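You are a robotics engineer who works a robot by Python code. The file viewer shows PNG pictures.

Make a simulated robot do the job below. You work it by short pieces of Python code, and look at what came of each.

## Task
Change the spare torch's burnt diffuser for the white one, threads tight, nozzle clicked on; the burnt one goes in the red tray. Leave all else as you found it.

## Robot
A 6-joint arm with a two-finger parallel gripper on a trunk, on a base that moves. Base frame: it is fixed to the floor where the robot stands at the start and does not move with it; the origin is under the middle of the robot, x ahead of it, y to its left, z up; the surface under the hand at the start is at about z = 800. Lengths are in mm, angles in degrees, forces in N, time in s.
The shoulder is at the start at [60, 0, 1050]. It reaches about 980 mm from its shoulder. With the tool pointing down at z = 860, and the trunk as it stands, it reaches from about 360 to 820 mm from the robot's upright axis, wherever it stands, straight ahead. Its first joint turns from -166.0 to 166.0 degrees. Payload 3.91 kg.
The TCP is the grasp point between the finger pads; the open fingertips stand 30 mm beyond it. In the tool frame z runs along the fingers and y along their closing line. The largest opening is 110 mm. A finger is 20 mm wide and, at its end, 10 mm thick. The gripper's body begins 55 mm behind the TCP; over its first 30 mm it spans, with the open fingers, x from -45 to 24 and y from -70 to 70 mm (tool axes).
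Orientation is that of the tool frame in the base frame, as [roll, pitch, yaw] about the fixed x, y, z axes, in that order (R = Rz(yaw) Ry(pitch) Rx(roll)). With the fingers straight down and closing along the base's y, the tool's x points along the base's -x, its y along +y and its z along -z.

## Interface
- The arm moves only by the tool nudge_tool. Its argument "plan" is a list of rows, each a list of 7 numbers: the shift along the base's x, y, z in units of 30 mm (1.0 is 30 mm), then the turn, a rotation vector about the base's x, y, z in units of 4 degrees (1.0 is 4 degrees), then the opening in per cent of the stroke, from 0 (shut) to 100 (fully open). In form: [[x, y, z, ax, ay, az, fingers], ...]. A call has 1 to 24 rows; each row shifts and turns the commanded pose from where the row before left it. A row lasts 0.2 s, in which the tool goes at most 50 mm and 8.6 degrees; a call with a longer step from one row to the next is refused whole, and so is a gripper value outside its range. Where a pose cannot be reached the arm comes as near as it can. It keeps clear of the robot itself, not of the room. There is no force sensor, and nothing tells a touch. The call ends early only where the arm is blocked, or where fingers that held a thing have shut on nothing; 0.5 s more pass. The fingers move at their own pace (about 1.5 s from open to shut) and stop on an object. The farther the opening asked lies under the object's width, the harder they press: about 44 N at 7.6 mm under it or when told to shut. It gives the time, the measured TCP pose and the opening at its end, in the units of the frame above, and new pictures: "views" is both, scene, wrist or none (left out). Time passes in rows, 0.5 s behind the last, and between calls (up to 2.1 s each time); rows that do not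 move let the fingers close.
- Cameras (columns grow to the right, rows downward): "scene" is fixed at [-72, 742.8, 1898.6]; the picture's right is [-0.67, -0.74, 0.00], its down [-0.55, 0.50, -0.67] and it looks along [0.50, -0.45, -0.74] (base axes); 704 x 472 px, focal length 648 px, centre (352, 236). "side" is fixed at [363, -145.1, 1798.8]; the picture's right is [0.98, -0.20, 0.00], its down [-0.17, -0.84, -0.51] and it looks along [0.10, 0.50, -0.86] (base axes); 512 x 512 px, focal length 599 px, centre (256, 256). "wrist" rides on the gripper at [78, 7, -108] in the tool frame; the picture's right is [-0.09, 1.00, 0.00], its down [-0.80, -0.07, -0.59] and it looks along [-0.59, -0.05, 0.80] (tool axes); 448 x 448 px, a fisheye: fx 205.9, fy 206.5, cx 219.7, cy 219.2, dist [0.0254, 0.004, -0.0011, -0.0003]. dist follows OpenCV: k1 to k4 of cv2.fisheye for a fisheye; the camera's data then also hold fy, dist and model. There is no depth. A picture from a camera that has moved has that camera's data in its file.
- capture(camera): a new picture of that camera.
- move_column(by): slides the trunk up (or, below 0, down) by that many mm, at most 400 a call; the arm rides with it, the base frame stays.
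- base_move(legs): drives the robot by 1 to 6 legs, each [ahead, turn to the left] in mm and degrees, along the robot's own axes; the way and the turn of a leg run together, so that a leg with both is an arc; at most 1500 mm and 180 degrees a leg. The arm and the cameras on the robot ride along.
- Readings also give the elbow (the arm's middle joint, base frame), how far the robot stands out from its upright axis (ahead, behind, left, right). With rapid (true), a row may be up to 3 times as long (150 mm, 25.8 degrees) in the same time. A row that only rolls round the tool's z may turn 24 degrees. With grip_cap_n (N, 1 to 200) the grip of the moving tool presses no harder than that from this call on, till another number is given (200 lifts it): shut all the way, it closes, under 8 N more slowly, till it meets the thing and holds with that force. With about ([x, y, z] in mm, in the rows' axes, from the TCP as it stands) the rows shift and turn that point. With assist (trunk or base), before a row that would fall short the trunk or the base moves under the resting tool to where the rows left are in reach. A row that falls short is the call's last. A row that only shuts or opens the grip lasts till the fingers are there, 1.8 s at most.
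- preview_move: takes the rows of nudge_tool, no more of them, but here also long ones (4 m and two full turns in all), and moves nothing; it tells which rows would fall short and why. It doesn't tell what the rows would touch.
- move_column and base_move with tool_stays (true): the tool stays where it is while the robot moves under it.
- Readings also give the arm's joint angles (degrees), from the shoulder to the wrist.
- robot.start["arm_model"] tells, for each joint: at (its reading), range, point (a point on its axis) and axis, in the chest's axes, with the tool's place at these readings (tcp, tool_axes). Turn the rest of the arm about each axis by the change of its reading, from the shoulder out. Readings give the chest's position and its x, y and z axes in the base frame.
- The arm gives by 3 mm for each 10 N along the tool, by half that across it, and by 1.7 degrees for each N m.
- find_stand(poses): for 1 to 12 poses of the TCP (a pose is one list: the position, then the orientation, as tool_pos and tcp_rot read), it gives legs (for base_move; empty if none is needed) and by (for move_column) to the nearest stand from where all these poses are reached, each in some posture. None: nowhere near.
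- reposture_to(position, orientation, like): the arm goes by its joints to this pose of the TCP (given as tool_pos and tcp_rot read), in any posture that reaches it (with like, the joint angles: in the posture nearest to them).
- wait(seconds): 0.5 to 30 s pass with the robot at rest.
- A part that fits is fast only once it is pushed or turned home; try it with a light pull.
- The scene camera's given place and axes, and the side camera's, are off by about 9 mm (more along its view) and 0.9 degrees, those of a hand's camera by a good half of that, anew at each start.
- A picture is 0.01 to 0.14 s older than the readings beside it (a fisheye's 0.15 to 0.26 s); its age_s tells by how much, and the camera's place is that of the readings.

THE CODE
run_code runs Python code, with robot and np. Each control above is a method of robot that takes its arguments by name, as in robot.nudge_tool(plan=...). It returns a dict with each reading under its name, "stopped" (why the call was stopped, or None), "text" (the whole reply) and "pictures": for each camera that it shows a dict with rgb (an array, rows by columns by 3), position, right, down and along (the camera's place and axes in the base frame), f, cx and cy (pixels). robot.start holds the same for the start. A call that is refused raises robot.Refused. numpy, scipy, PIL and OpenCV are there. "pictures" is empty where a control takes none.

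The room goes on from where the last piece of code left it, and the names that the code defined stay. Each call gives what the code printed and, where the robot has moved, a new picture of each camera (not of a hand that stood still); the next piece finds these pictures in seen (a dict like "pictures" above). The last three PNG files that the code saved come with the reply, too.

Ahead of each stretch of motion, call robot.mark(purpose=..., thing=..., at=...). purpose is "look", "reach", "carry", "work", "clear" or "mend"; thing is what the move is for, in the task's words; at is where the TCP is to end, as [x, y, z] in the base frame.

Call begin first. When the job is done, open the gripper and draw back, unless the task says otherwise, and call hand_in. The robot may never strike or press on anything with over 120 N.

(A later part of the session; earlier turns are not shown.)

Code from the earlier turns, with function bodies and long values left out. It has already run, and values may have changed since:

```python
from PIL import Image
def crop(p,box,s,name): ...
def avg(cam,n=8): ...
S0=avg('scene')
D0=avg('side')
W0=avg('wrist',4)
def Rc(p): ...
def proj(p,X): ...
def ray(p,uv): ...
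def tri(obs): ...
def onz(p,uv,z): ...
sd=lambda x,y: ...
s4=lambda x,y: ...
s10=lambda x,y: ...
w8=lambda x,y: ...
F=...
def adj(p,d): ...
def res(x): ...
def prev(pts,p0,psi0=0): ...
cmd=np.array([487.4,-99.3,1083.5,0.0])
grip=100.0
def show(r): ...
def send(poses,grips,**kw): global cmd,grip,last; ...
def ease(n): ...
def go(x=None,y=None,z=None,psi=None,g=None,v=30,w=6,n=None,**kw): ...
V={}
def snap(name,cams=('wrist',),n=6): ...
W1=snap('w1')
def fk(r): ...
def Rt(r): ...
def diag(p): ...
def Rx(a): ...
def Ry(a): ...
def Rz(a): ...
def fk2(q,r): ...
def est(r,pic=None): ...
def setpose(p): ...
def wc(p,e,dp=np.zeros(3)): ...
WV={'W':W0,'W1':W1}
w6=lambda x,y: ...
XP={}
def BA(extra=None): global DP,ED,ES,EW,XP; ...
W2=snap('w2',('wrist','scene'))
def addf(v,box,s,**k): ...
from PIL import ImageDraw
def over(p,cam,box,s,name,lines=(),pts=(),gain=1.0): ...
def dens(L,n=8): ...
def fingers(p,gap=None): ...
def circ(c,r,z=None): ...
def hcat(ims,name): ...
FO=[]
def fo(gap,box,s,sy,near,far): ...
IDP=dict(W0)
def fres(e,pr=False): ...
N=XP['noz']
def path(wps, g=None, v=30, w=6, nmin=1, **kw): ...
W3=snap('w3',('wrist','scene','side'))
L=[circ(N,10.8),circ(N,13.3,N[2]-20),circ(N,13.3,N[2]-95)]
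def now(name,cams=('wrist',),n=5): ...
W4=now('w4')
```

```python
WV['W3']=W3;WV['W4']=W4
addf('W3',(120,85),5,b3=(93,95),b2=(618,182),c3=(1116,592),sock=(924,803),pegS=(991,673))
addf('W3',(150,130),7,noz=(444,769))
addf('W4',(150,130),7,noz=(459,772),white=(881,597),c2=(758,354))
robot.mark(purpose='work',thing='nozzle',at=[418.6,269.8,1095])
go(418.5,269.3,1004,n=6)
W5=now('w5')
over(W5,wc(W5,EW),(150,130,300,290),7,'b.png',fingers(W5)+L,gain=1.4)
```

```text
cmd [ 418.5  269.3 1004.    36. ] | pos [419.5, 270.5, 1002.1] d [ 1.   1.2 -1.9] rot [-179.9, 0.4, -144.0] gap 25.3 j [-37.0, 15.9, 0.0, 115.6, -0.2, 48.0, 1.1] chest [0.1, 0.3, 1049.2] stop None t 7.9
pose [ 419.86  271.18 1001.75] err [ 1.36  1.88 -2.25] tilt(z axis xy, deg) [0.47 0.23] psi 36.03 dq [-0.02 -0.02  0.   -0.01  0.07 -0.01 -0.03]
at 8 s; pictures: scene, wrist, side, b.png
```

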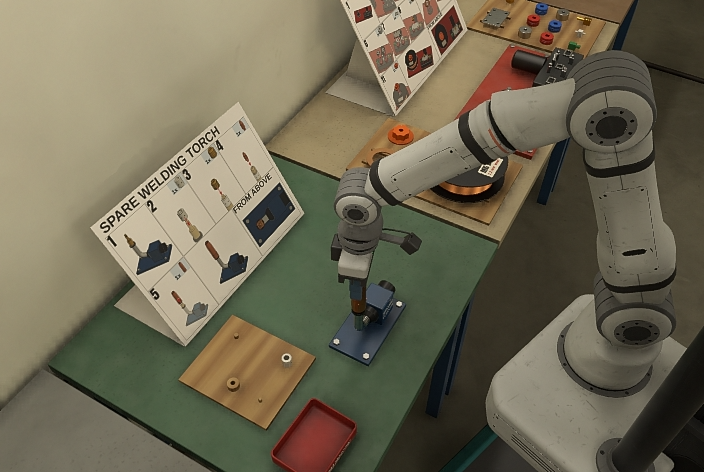

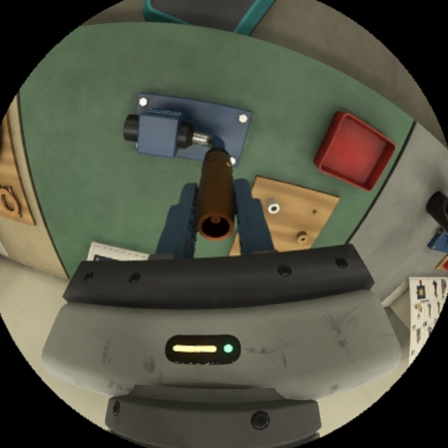

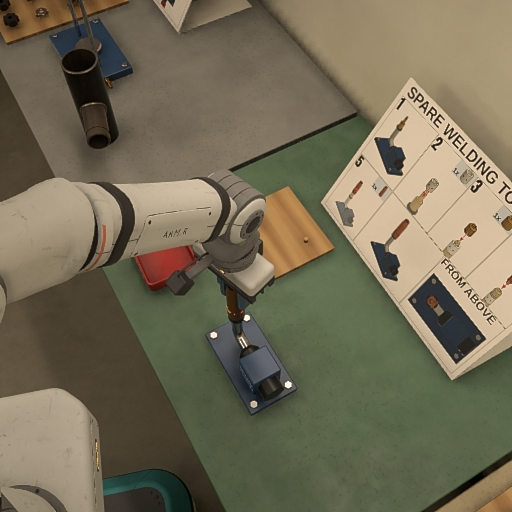

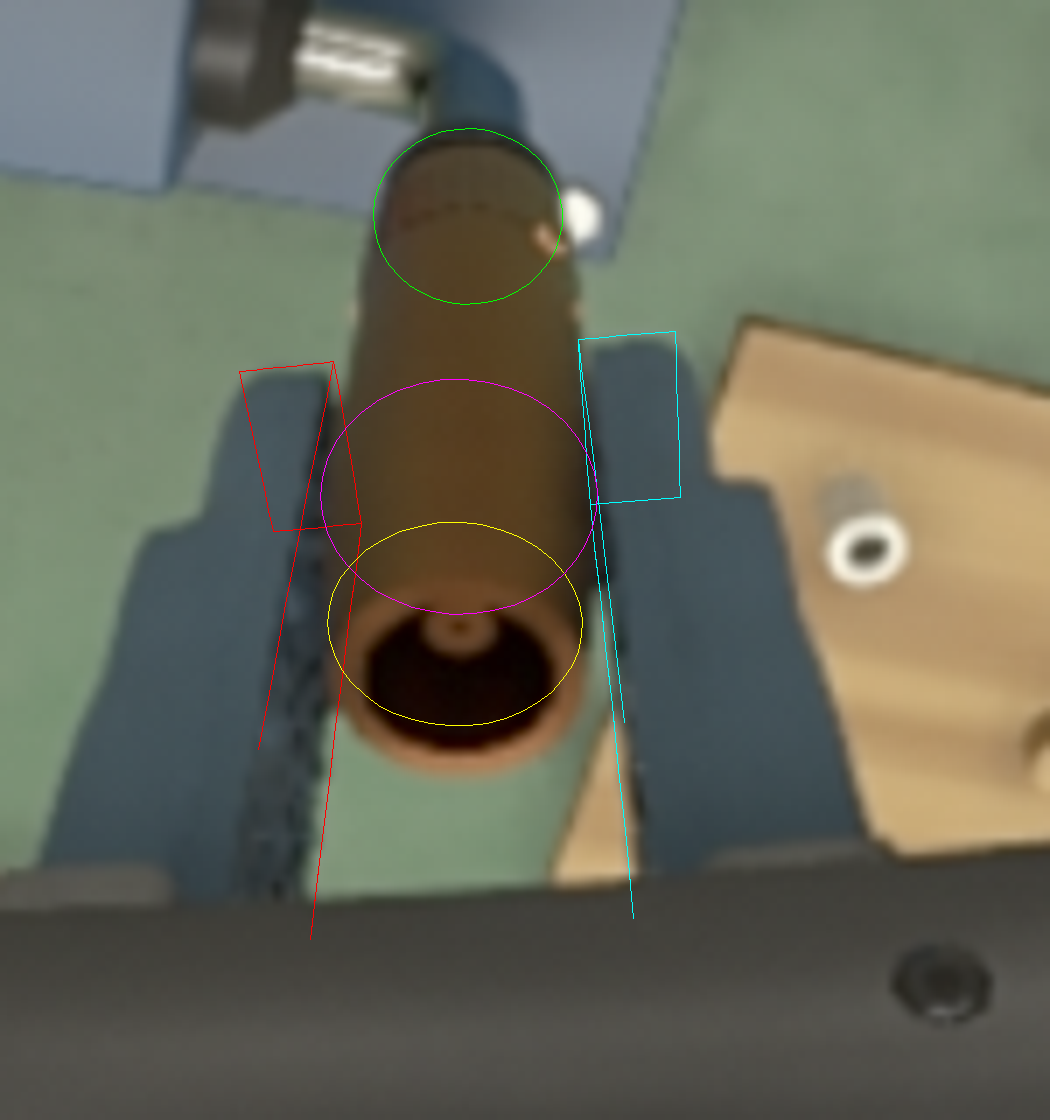

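```python
def intool(p,uv,x=0):
    # point on the tool plane x=const seen at uv
    o,d=ray(wc(IDP,EW),uv);return o+d*(x-o[0])/d[0]
print(intool(W4,(150+459/7,130+772/7)),intool(W5,(150+460/7,130+679/7)))
go(418.4,269.1,1014,n=5)
W6=now('w6')
over(W6,wc(W6,EW),(150,130,300,290),7,'b.png',fingers(W6)+L,gain=1.4)
```

```text
[  0.     0.1  -22.68] [  0.     0.02 -11.31]
cmd [ 418.4  269.1 1014.    36. ] | pos [419.1, 269.4, 1013.0] d [ 0.7  0.3 -1. ] rot [-179.9, 0.5, -144.1] gap 25.3 j [-36.9, 14.8, 0.0, 115.0, -0.1, 49.6, 1.1] chest [-0.1, 0.2, 1049.3] stop None t 9.2
pose [ 419.71  270.19 1013.76] err [ 1.31  1.09 -0.24] tilt(z axis xy, deg) [0.55 0.33] psi 35.88 dq [-0.01 -0.02 -0.   -0.01  0.02 -0.03 -0.02]
at 9 s; pictures: scene, wrist, side, b.png
```

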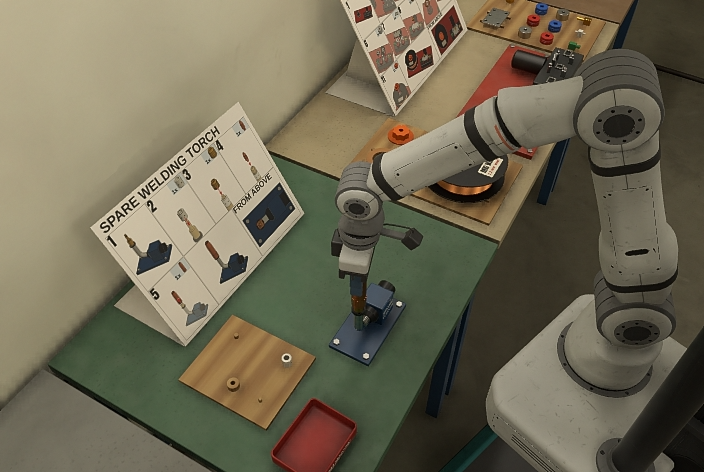

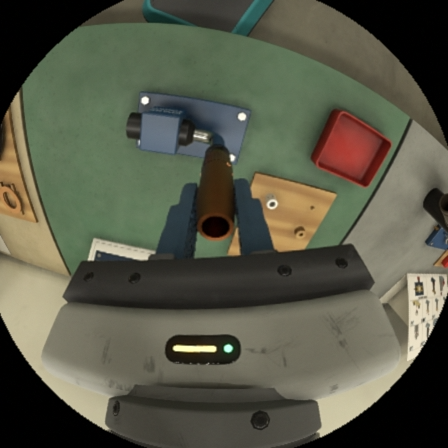

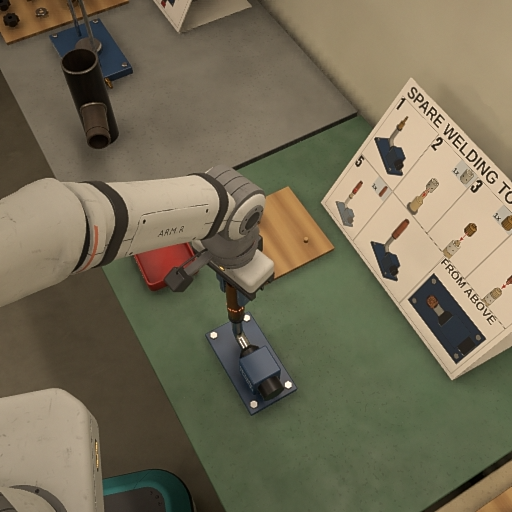

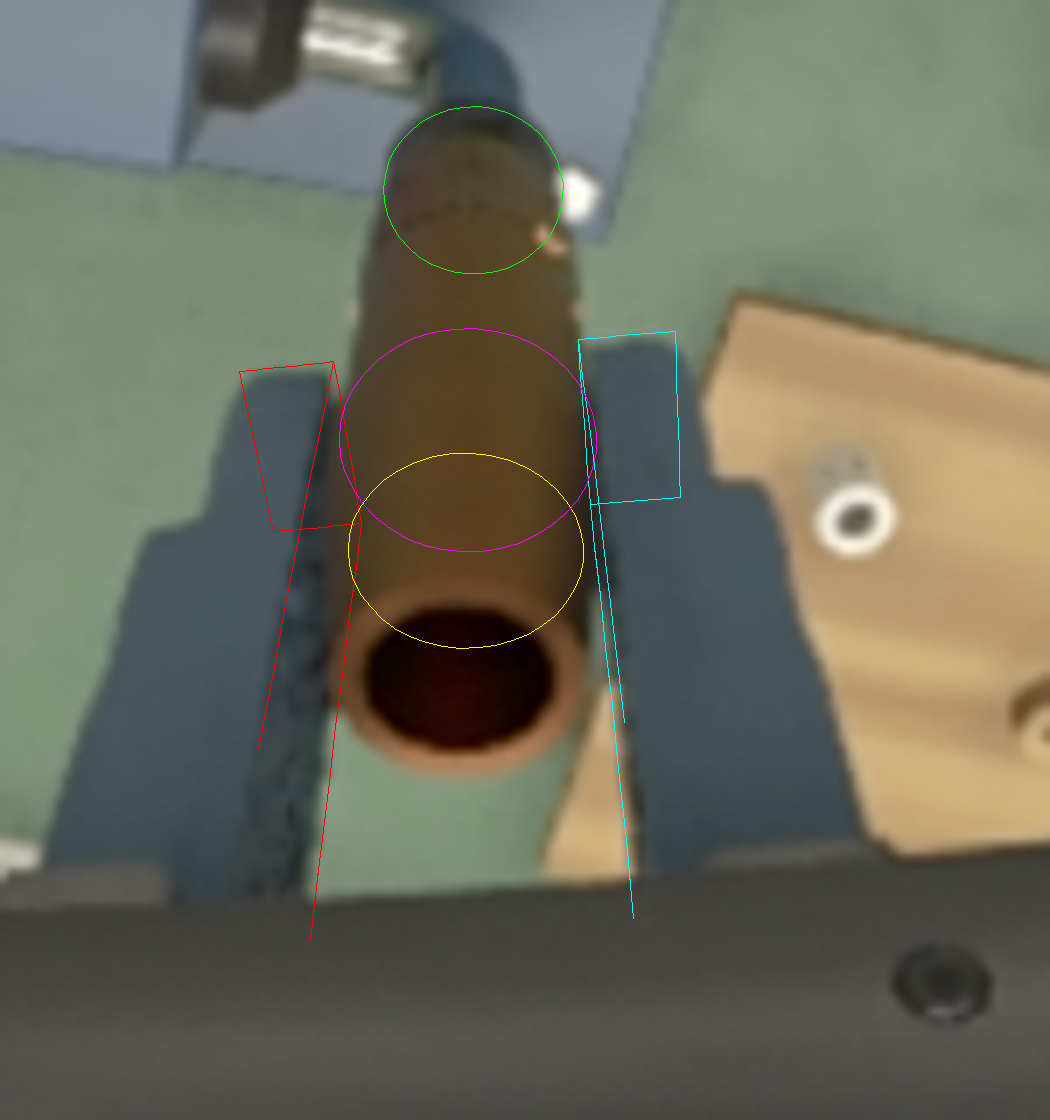

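```python
BA(lambda d,e:fres(e))
SC=adj(S0,ES);DC=adj(D0,ED)
print('card',onz(SC,(185,346),801),onz(SC,(304,213),801),tri([(SC,(90.3,227)),(DC,(411,77.5))]))
def seg(a,wps,v=30,w=6,nmin=1,e=True):
    pts=np.array([a]+[np.array(q,float) for q in wps],float);d=np.diff(pts,axis=0)
    c=np.r_[0,np.cumsum(np.maximum(np.linalg.norm(d[:,:3],axis=1)/v,np.abs(d[:,3])/w))];n=int(max(nmin,np.ceil(c[-1])))
    s=(ease(n) if e else np.arange(1,n+1)/n)*c[-1];return list(np.array([np.interp(s,c,pts[:,i]) for i in range(4)]).T)
def bez(pts,n=30):
    from math import comb
    P_=np.array(pts,float);m=len(P_)-1;t=np.linspace(0,1,n+1)[1:,None]
    return list(sum(comb(m,i)*(1-t)**(m-i)*t**i*P_[i] for i in range(m+1)))
PB=XP['pegB']
robot.mark(purpose='carry',thing='nozzle',at=[PB[0],PB[1],892])
Q=seg(cmd,[[418.0,269.0,1030,36],[418.0,269.0,1106,36]],v=14,e=False)
Q+=seg(Q[-1],bez([Q[-1],[418,269,1150,36],[PB[0],PB[1],1120,38],[PB[0],PB[1],918,38]]),v=27)
print(len(Q),np.array(Q)[6:11])
send(Q,[0]*len(Q))
W7=now('w7',('wrist','scene','side'),8)
hcat([over(V['w7_scene'],SC,(335,260,385,340),12,None,gain=1.3),over(V['w7_side'],DC,(210,270,260,350),12,None,gain=1.3)],'a.png')
def held(p,top,L_,r): return [p['tp']+circ([0,0,z],r)@p['tR'].T for z in (top,top+L_)]
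hcat([over(V['w7_scene'],SC,(200,275,260,355),11,None,held(W7,-11.3,96,13)+[circ(PB,13,807)],gain=1.3),over(V['w7_side'],DC,(280,185,340,265),11,None,held(W7,-11.3,96,13)+[circ(PB,13,807)],gain=1.3)],'b.png')
over(W7,wc(W7,EW),(150,100,300,260),7,'c.png',held(W7,-11.3,96,13),gain=1.4)
```

```text
S rms 0.12 []
D rms 0.15 []
W rms 0.21 []
W1 rms 0.26 [('pegS', array([-0.2 ,  0.66]))]
W2 rms 0.29 [('c3', array([-0.6 , -0.34]))]
W3 rms 0.27 []
W4 rms 0.52 [('c2', array([0.23, 1.22]))]
ES [-14.3    5.36   5.83   0.41   0.56   0.1 ] 
ED [  4.69   7.8  -16.1   -0.05   0.11  -0.44] 
EW [-3.94  2.98  3.93  0.04 -0.22  0.66] [0.67 0.35 1.23 0.1  0.16 0.09]
noz [ 418.92  270.23 1008.07] [0.81 0.5  1.5 ]
b1 [441.75 307.18 812.56] [1.   0.81 1.84]
b2 [378.71 286.38 812.57] [0.81 0.67 1.85]
b3 [422.49 152.06 812.57] [0.87 0.56 1.84]
b4 [485.31 172.53 812.56] [1.07 0.68 1.84]
white [471.02 407.34 827.23] [1.12 1.06 1.94]
sock [499.83 511.88 819.76] [1.29 1.42 2.04]
pegB [584.84 445.   814.41] [1.52 1.28 2.09]
pegS [442.65 493.33 813.19] [1.12 1.34 2.02]
c1 [635.02 419.63 805.66] [1.66 1.28 1.99]
c2 [444.62 356.61 805.63] [1.08 0.94 2.  ]
c3 [392.4  518.35 805.66] [1.01 1.41 2.  ]
c4 [582.14 581.24 805.65] [1.62 1.74 2.  ]
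card [640.08 530.81 801.  ] [761.42 126.96 801.  ] (array([ 783.33,  573.11, 1064.16]), array([0.65, 0.65]))
21 [[ 418.    269.   1106.     36.  ]
 [ 423.95  275.28 1117.83   36.07]
 [ 437.09  289.14 1122.96   36.23]
 [ 453.63  306.59 1123.01   36.43]
 [ 472.41  326.39 1118.5    36.65]]
cmd [584.84 445.   918.    38.  ] | pos [586.2, 444.4, 915.2] d [ 1.36 -0.6  -2.8 ] rot [-179.8, -0.1, -142.0] gap 25.3 j [-40.2, 53.3, 0.0, 64.2, -0.2, 62.5, 2.4] chest [-0.0, 0.1, 1049.3] stop None t 14.0
pose [586.96 444.66 915.94] err [ 2.11 -0.34 -2.06] tilt(z axis xy, deg) [ 0.2  -0.14] psi 37.98 dq [-0.02 -0.02  0.   -0.02 -0.08 -0.03 -0.03]
at 14 s; pictures: scene, wrist, side, a.png, b.png, c.png
```

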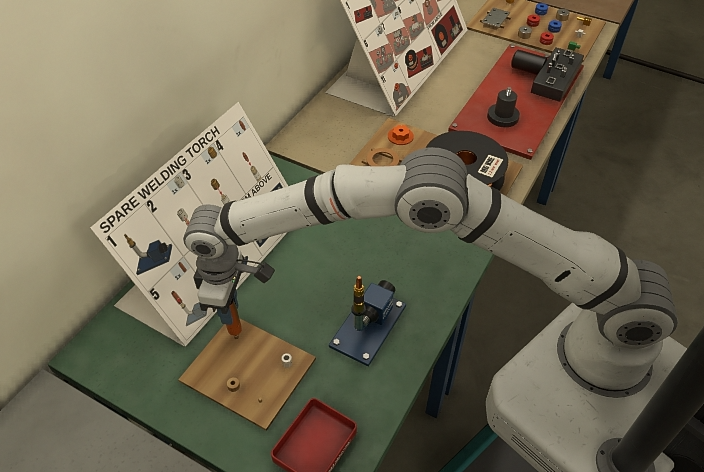

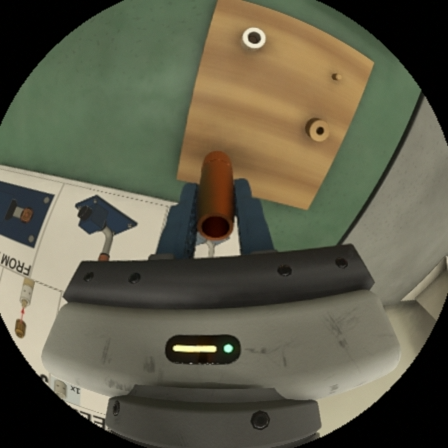

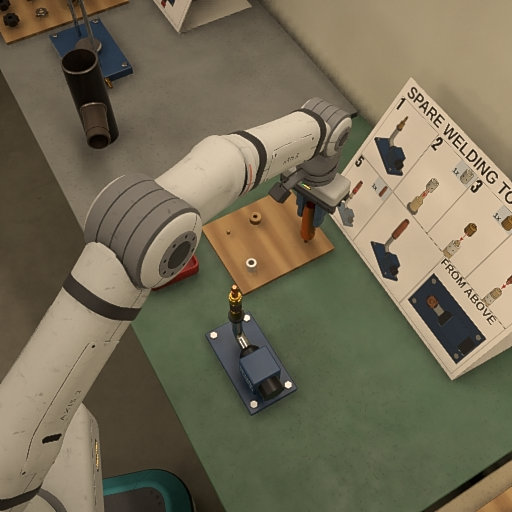

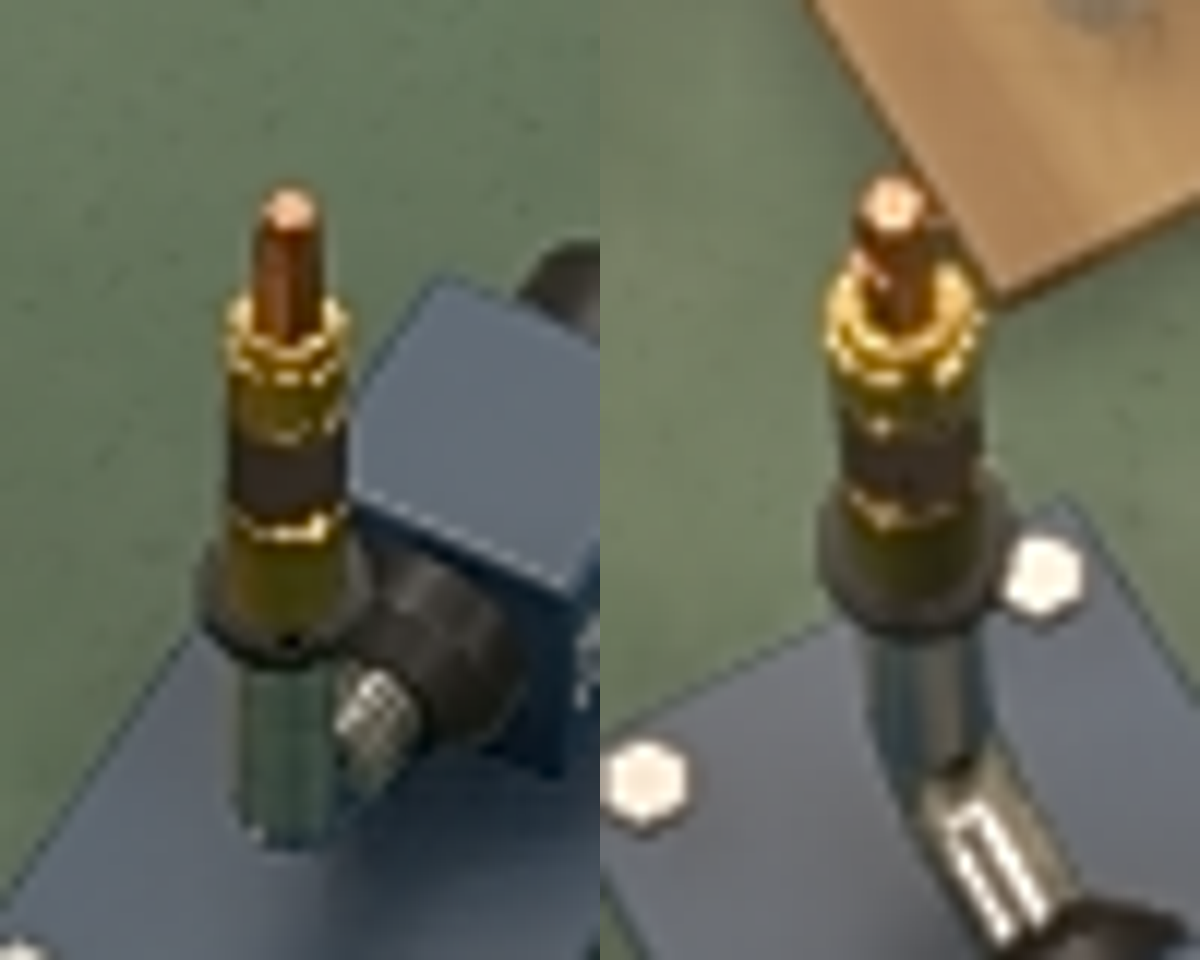

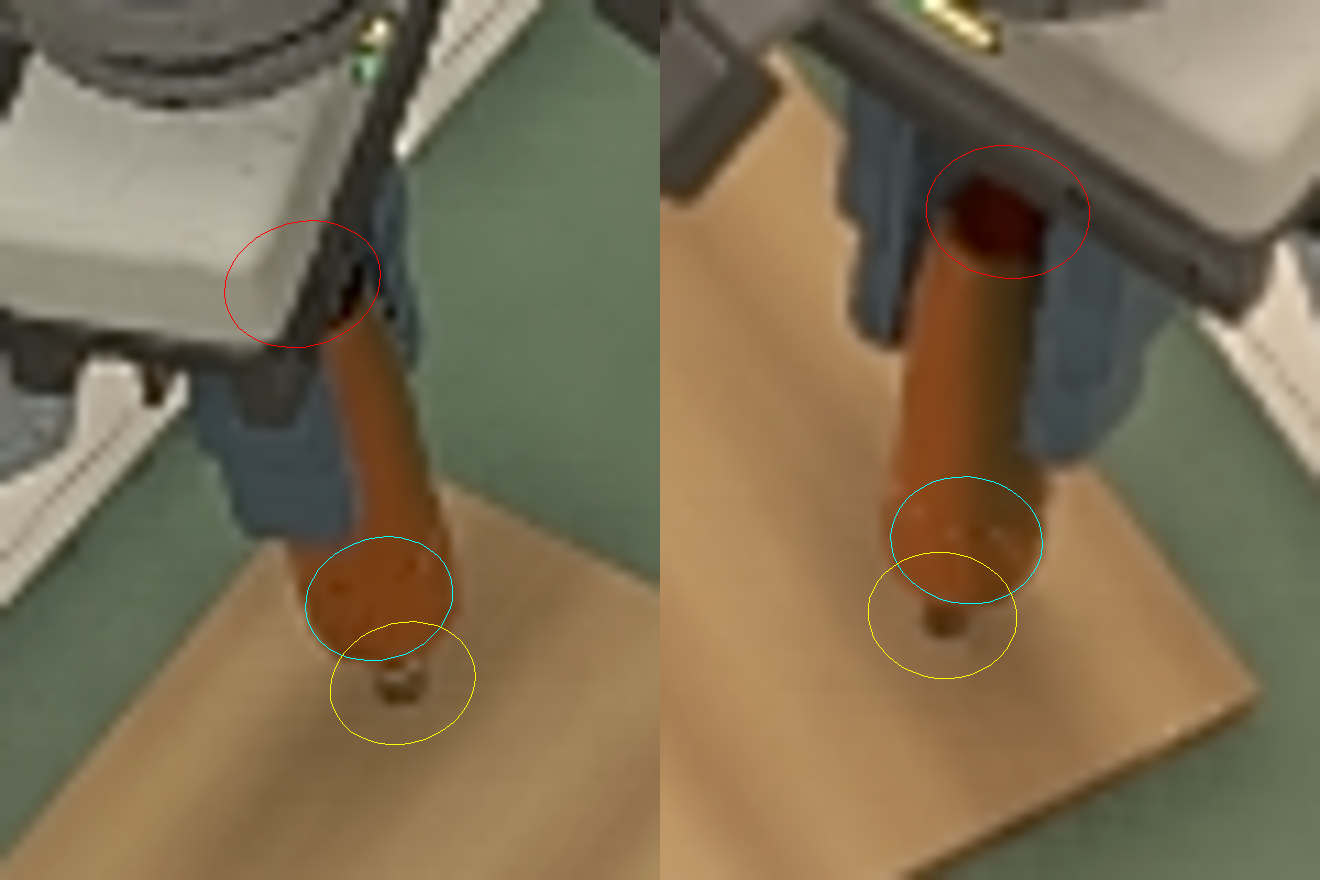

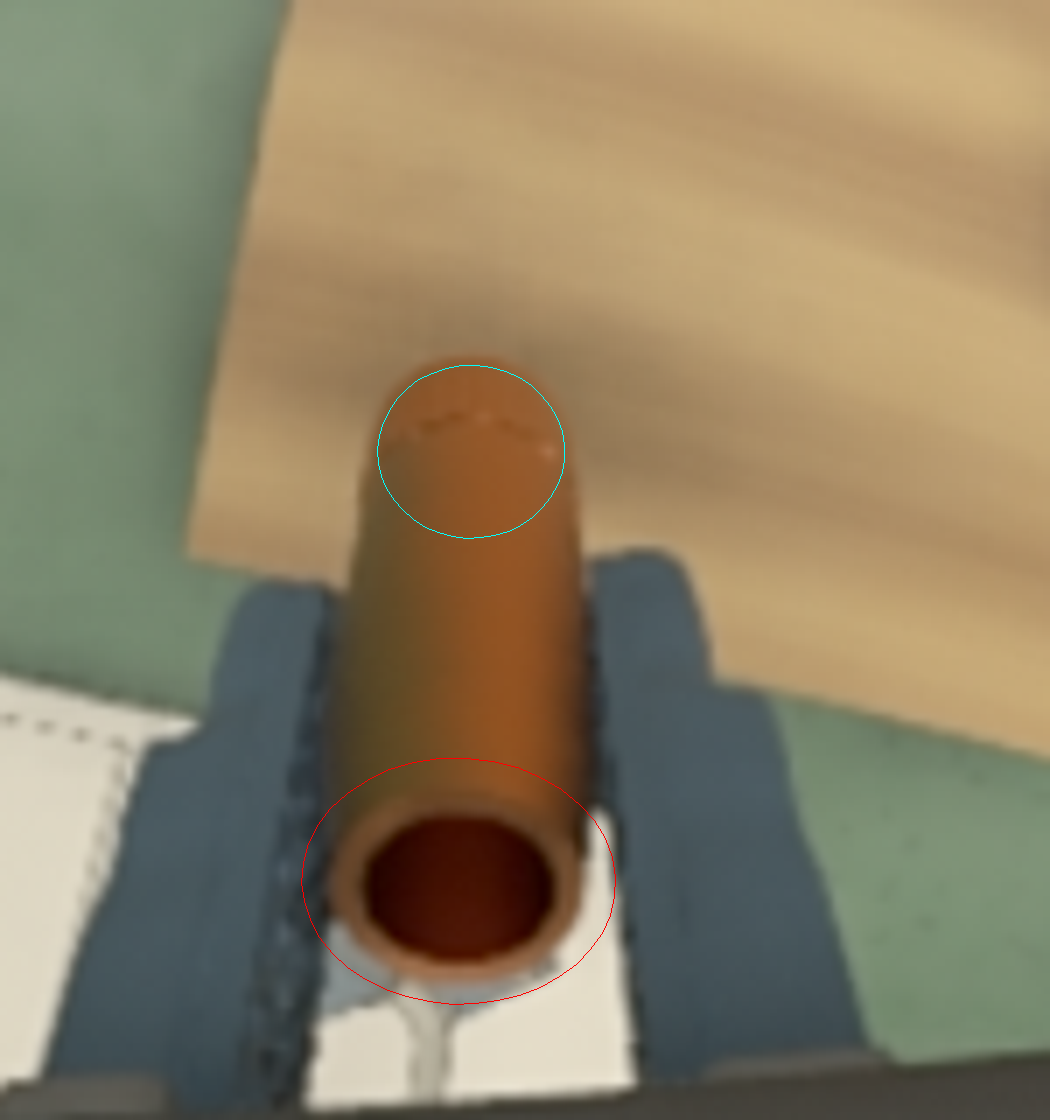

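```python
crop(W7,(170,0,390,220),6,'a.png')
crop(W7,(0,150,180,420),5,'b.png')
```

```text
at 14 s; pictures: a.png, b.png
```

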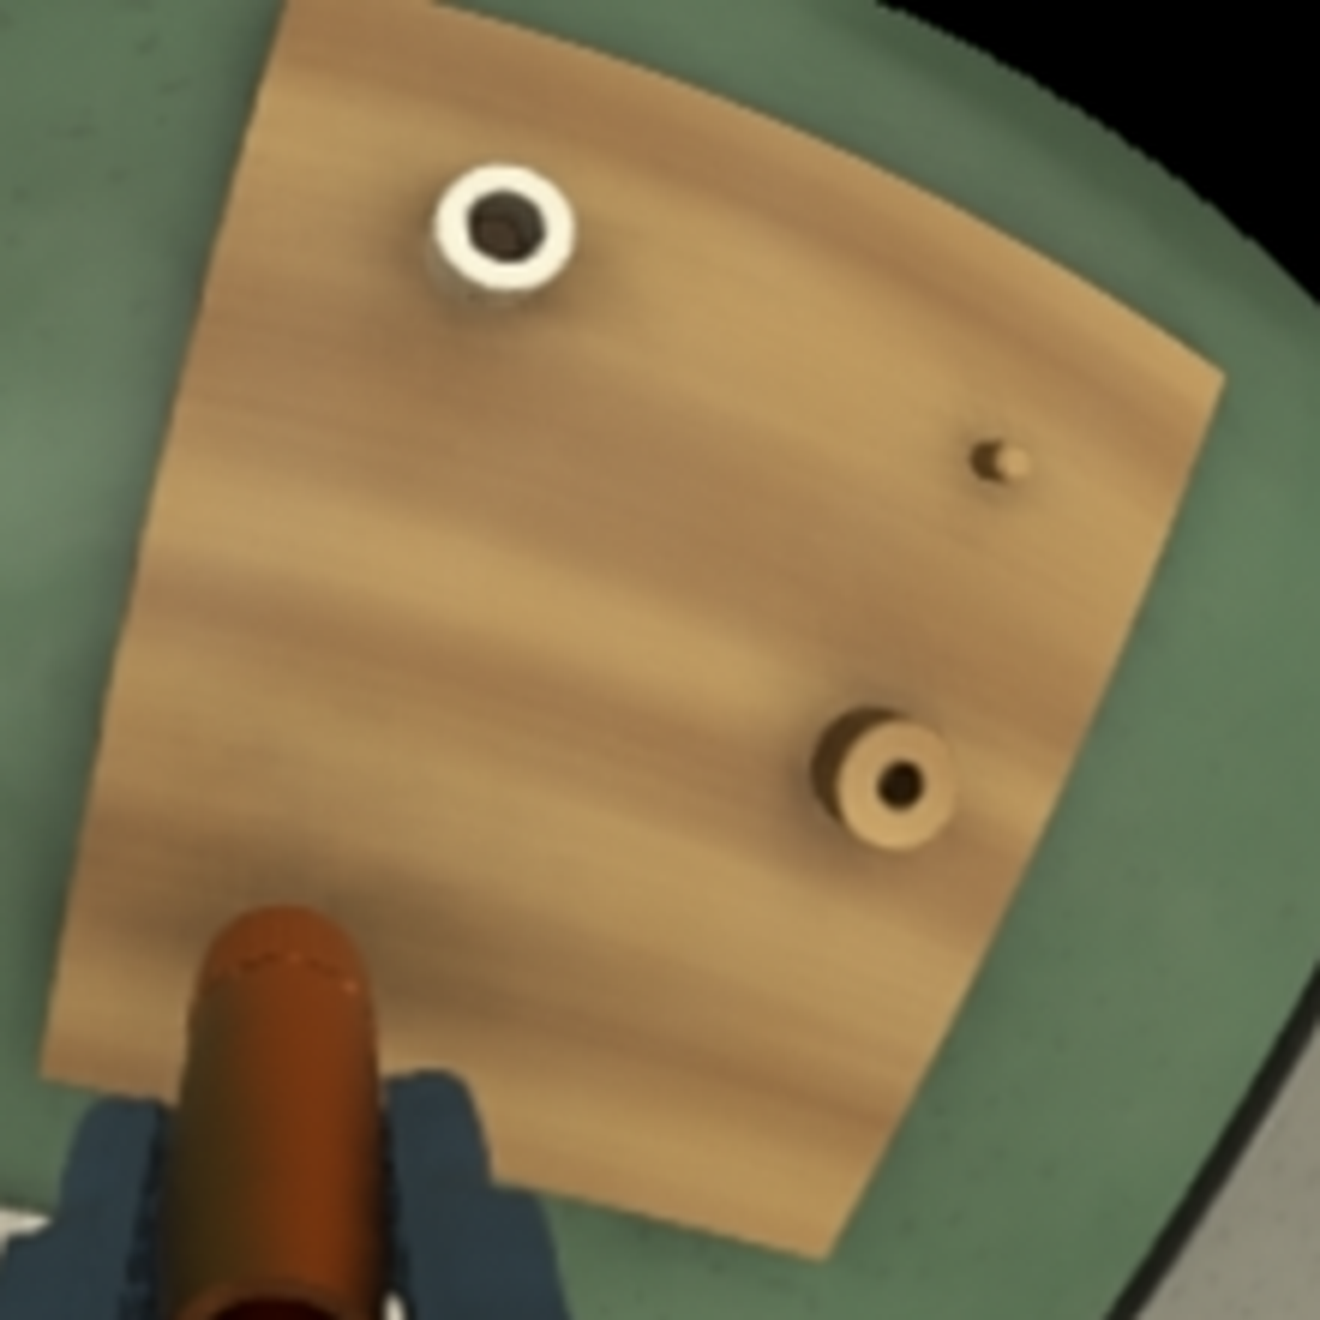

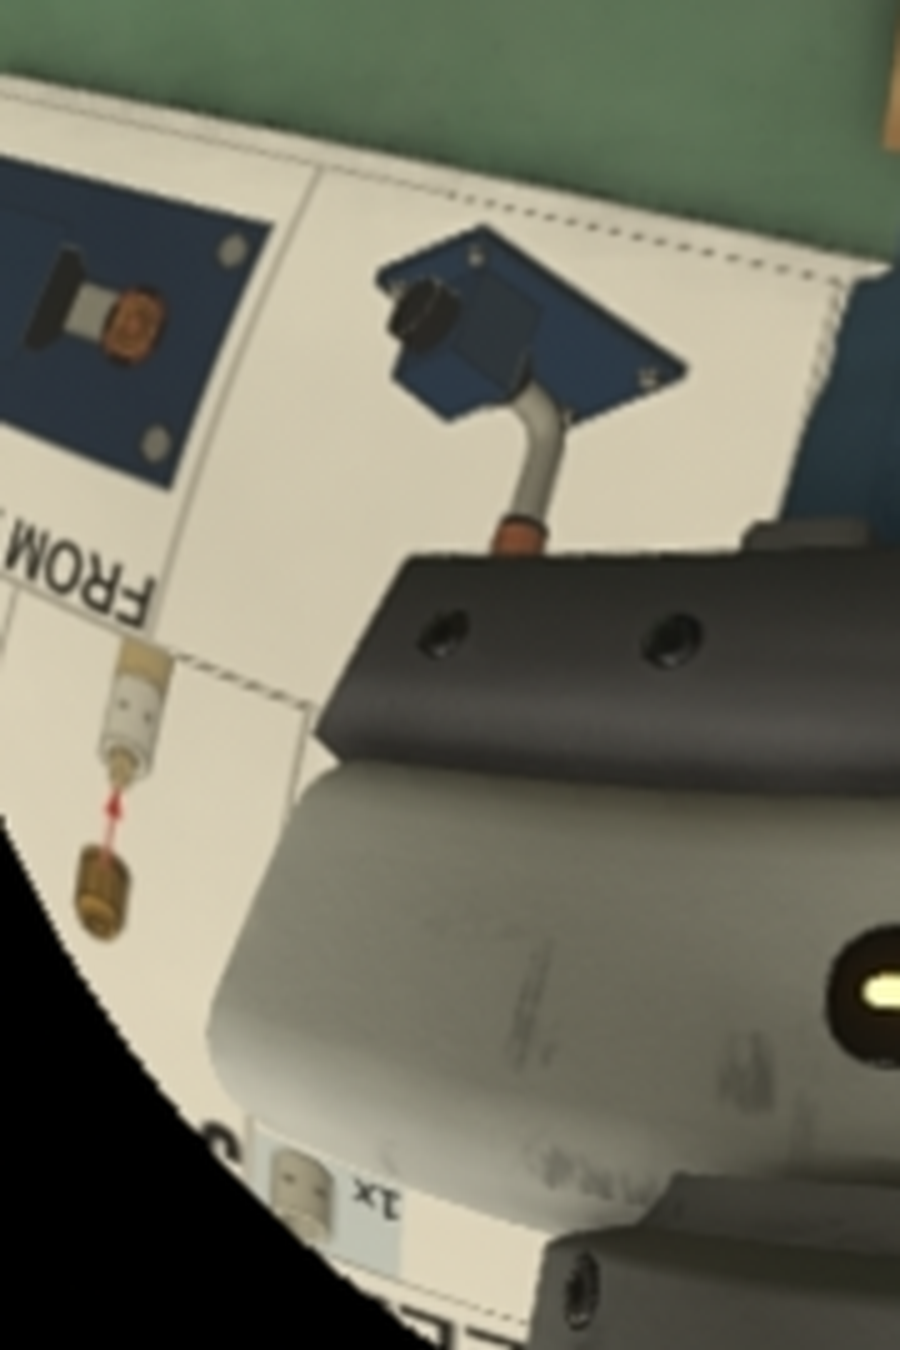

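```python
WV['W7']=W7
addf('W7',(170,0),6,white=(506,227),pegS=(1012,463),sock=(900,785),c3=(1227,375),c4=(826,1262),c1=(39,1078))
F['c2'].pop('W4')
BA(lambda d,e:fres(e));SC=adj(S0,ES);DC=adj(D0,ED)
PB=XP['pegB'];zb=XP['c1'][2]
go(PB[0]-1.5,PB[1],zb+84.7+0.5,n=6)
W8=now('w8',('wrist','scene','side'),6)
hcat([over(V['w8_scene'],SC,(200,275,260,355),11,None,held(W8,-11.3,96,13.5)+[circ(PB,13.5,zb)],gain=1.3),over(V['w8_side'],DC,(280,185,340,265),11,None,held(W8,-11.3,96,13.5)+[circ(PB,13.5,zb)],gain=1.3)],'b.png')
over(W8,wc(W8,EW),(150,100,300,260),7,'c.png',held(W8,-11.3,96,13),gain=1.4)
```

```text
S rms 0.12 []
D rms 0.21 [('c3', array([-0.4, -0.8]))]
W rms 0.17 []
W1 rms 0.26 [('pegS', array([-0.09,  0.67])), ('c4', array([-0.67,  0.06]))]
W2 rms 0.32 []
W3 rms 0.32 []
W4 rms 0.16 []
W7 rms 0.19 []
ES [-16.79   3.74   3.84   0.48   0.37   0.07] 
ED [  4.16   5.11 -18.05   0.17   0.05  -0.39] 
EW [-3.29  2.51  3.9  -0.11 -0.43  0.57] [0.63 0.25 1.2  0.07 0.1  0.06]
noz [ 418.72  269.97 1008.51] [0.68 0.43 1.36]
b1 [441.77 307.59 813.67] [0.69 0.57 1.51]
b2 [378.78 286.75 813.68] [0.61 0.48 1.51]
b3 [422.59 152.68 813.65] [0.66 0.46 1.51]
b4 [485.37 173.14 813.67] [0.77 0.54 1.52]
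white [470.54 407.24 829.36] [0.59 0.44 1.45]
sock [499.45 511.67 822.  ] [0.62 0.65 1.56]
pegB [584.26 445.06 816.93] [0.86 0.73 1.72]
pegS [442.14 493.43 815.7 ] [0.61 0.57 1.47]
c1 [634.58 419.32 808.47] [0.78 0.65 1.48]
c2 [444.3  357.4  808.42] [0.79 0.77 1.48]
c3 [391.89 518.56 808.47] [0.65 0.6  1.47]
c4 [581.75 580.95 808.45] [0.73 0.79 1.49]
cmd [582.76 445.06 893.67  38.  ] | pos [583.1, 445.5, 892.3] d [ 0.34  0.44 -1.37] rot [-179.8, -0.2, -142.0] gap 25.3 j [-40.4, 54.4, 0.0, 65.8, -0.2, 59.8, 2.6] chest [-0.0, 0.2, 1049.3] stop None t 15.5
pose [582.68 444.8  892.69] err [-0.09 -0.26 -0.98] tilt(z axis xy, deg) [ 0.09 -0.14] psi 37.98 dq [-0.04  0.    0.    0.   -0.   -0.   -0.05]
at 16 s; pictures: scene, wrist, side, b.png, c.png
```

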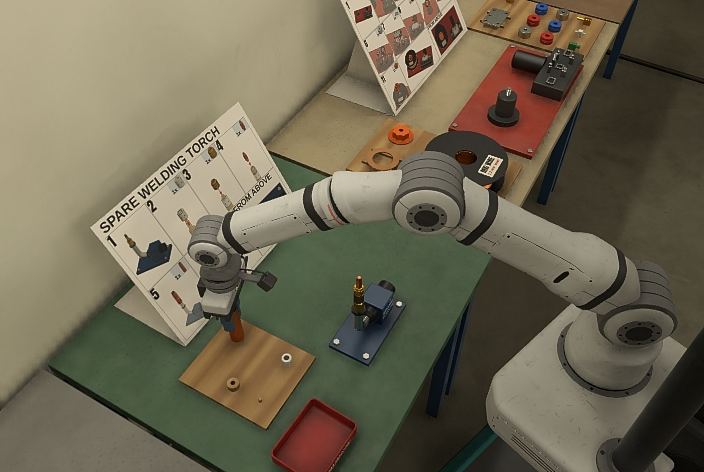

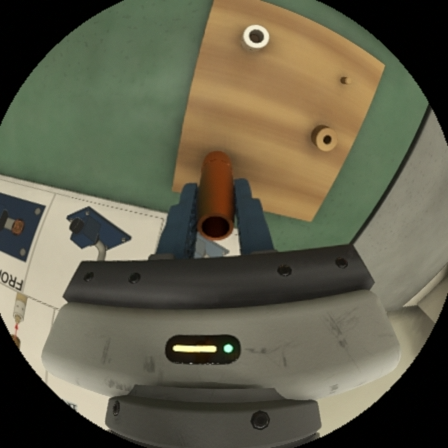

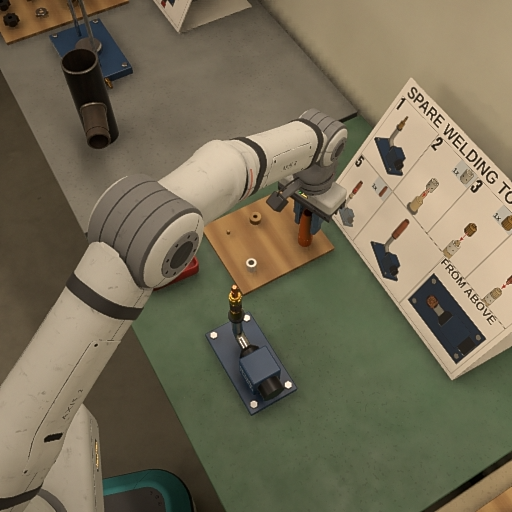

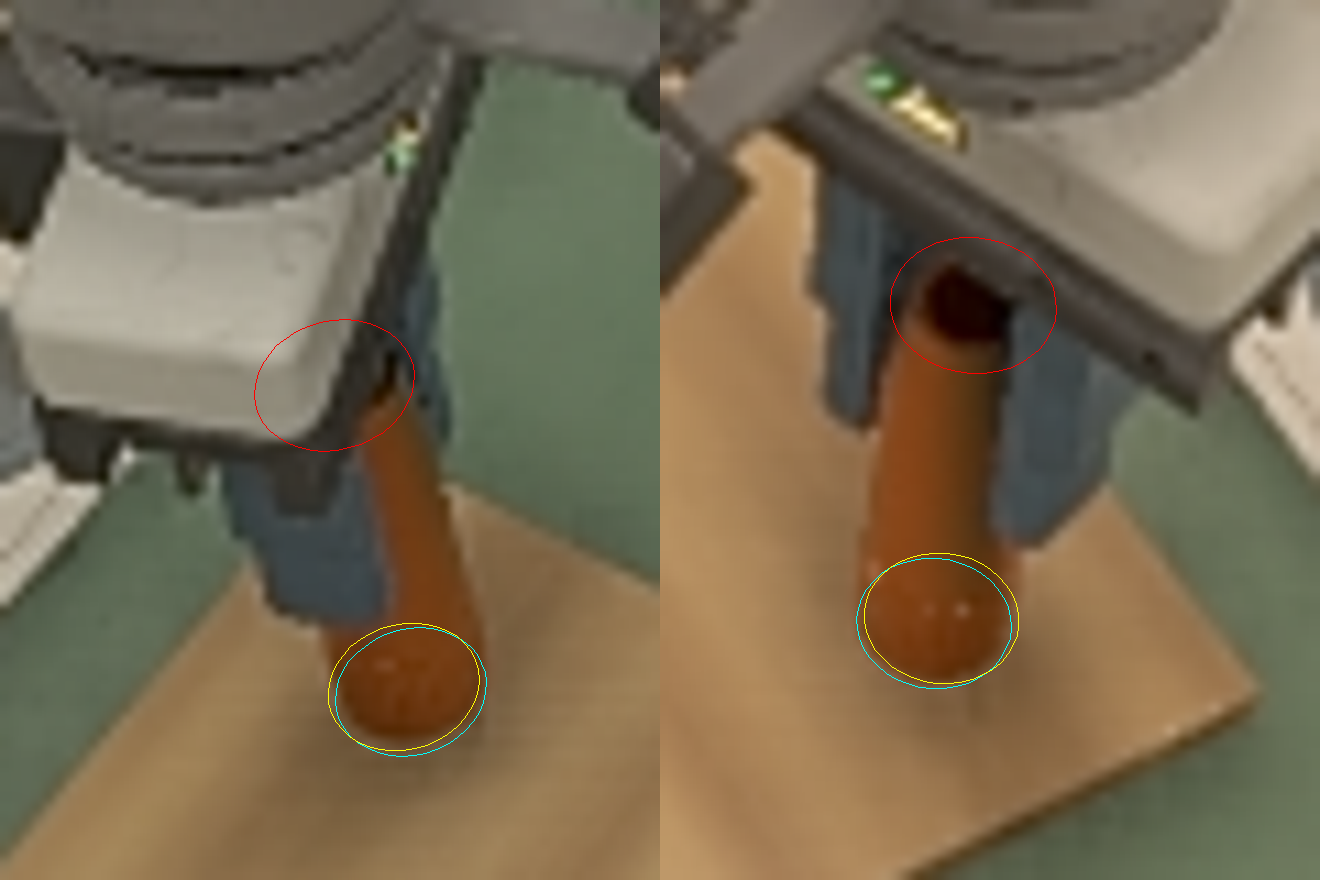

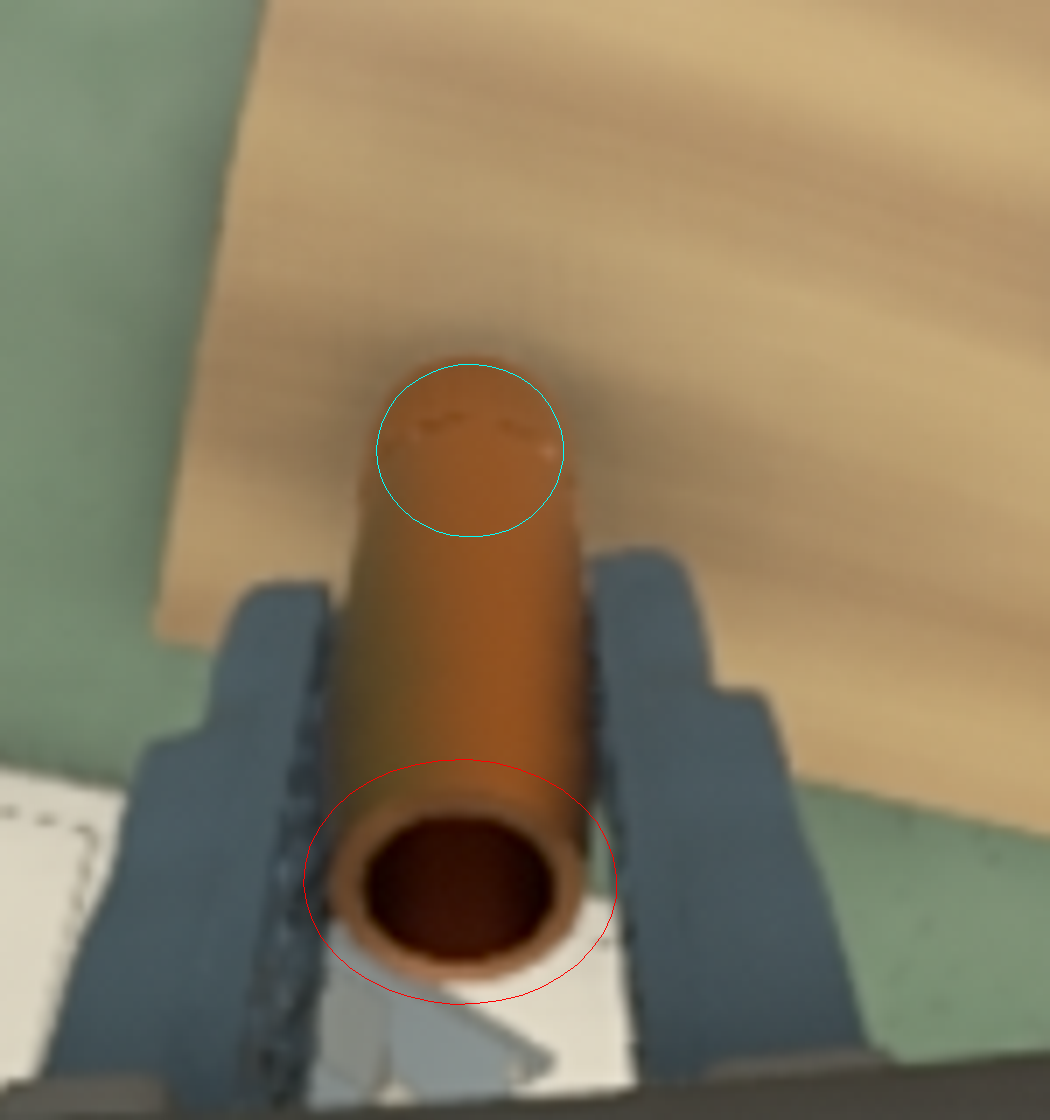

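```python
go(583.3,445.1,889.5,n=3)
W9=now('w9')
def diffim(a,b,box,s,name):
    A=over(a,None,box,s,None,gain=1.4);B=over(b,None,box,s,None,gain=1.4)
    D=Image.fromarray(np.clip(128+3*(np.asarray(B).astype(int)-np.asarray(A)),0,255).astype(np.uint8));hcat([A,B,D],name)
diffim(W8,W9,(185,140,250,250),7,'a.png')
```

```text
cmd [583.3 445.1 889.5  38. ] | pos [584.4, 446.0, 890.0] d [1.1 0.9 0.5] rot [-179.8, -0.1, -142.0] gap 25.3 j [-40.4, 55.0, 0.0, 65.2, -0.2, 59.9, 2.6] chest [-0.1, 0.1, 1049.3] stop None t 16.4
pose [584.   446.12 889.64] err [0.7  1.02 0.14] tilt(z axis xy, deg) [ 0.06 -0.15] psi 37.99 dq [-0.04 -0.02 -0.   -0.02  0.02 -0.01 -0.06]
at 16 s; pictures: scene, wrist, side, a.png
```

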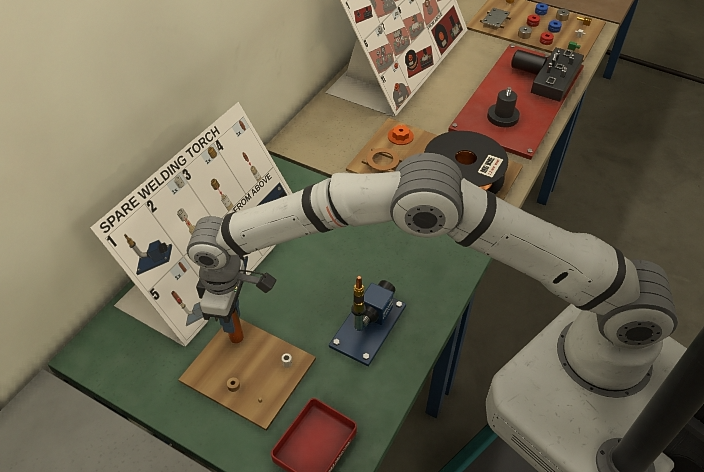

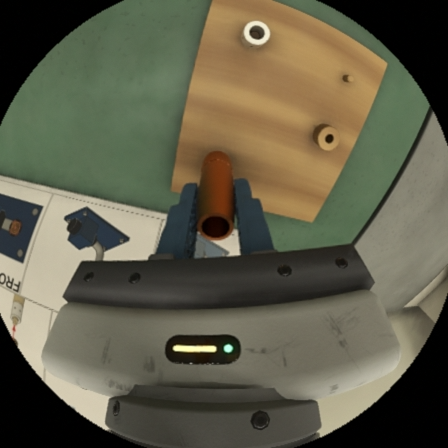

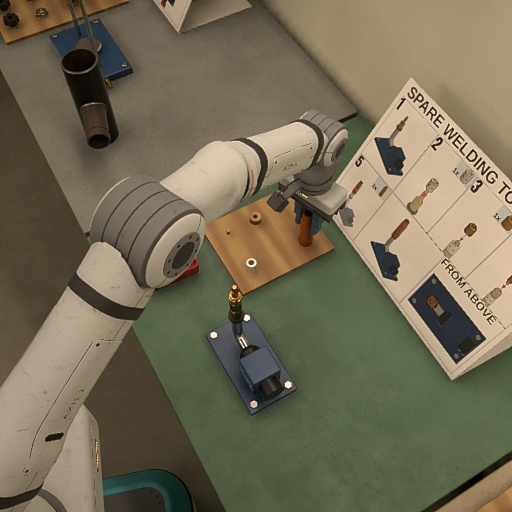

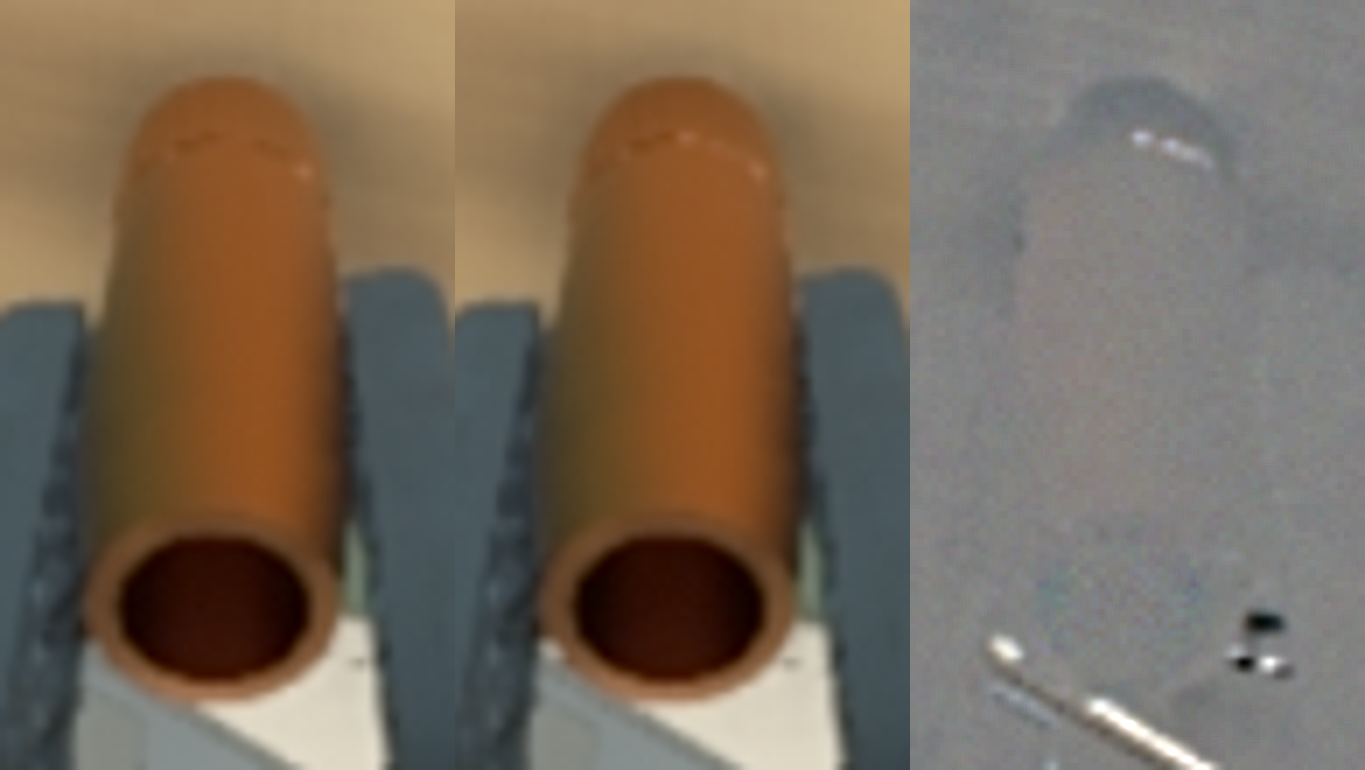

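```python
snap('w9',('scene','side'),16);S9=V['w9_scene'];D9=V['w9_side']
N=XP['noz']
def ruler(p,cam,box,s,c,r,zs,gain=1.4):
    im=over(p,cam,box,s,None,gain=gain);d=ImageDraw.Draw(im)
    u=np.array(cam['position'][:2])-c[:2];a=np.arctan2(u[1],u[0])
    for z in zs:
        rr=r(z) if callable(r) else r
        q=(proj(cam,[c[0]+rr*np.cos(a),c[1]+rr*np.sin(a),z])[0]-box[:2])*s
        d.line([q[0]-5,q[1],q[0]+5,q[1]],fill='cyan');d.text((q[0]+8,q[1]-5),str(z),fill='white')
    return im
rf=lambda z: 5 if z>=980 else 9.5 if z>=915 else 13
hcat([ruler(S9,SC,(345,270,375,322),22,N,rf,range(905,1010,5)),ruler(D9,DC,(220,278,250,330),22,N,rf,range(905,1010,5))],'a.png')
```

```text
at 16 s; pictures: a.png
```

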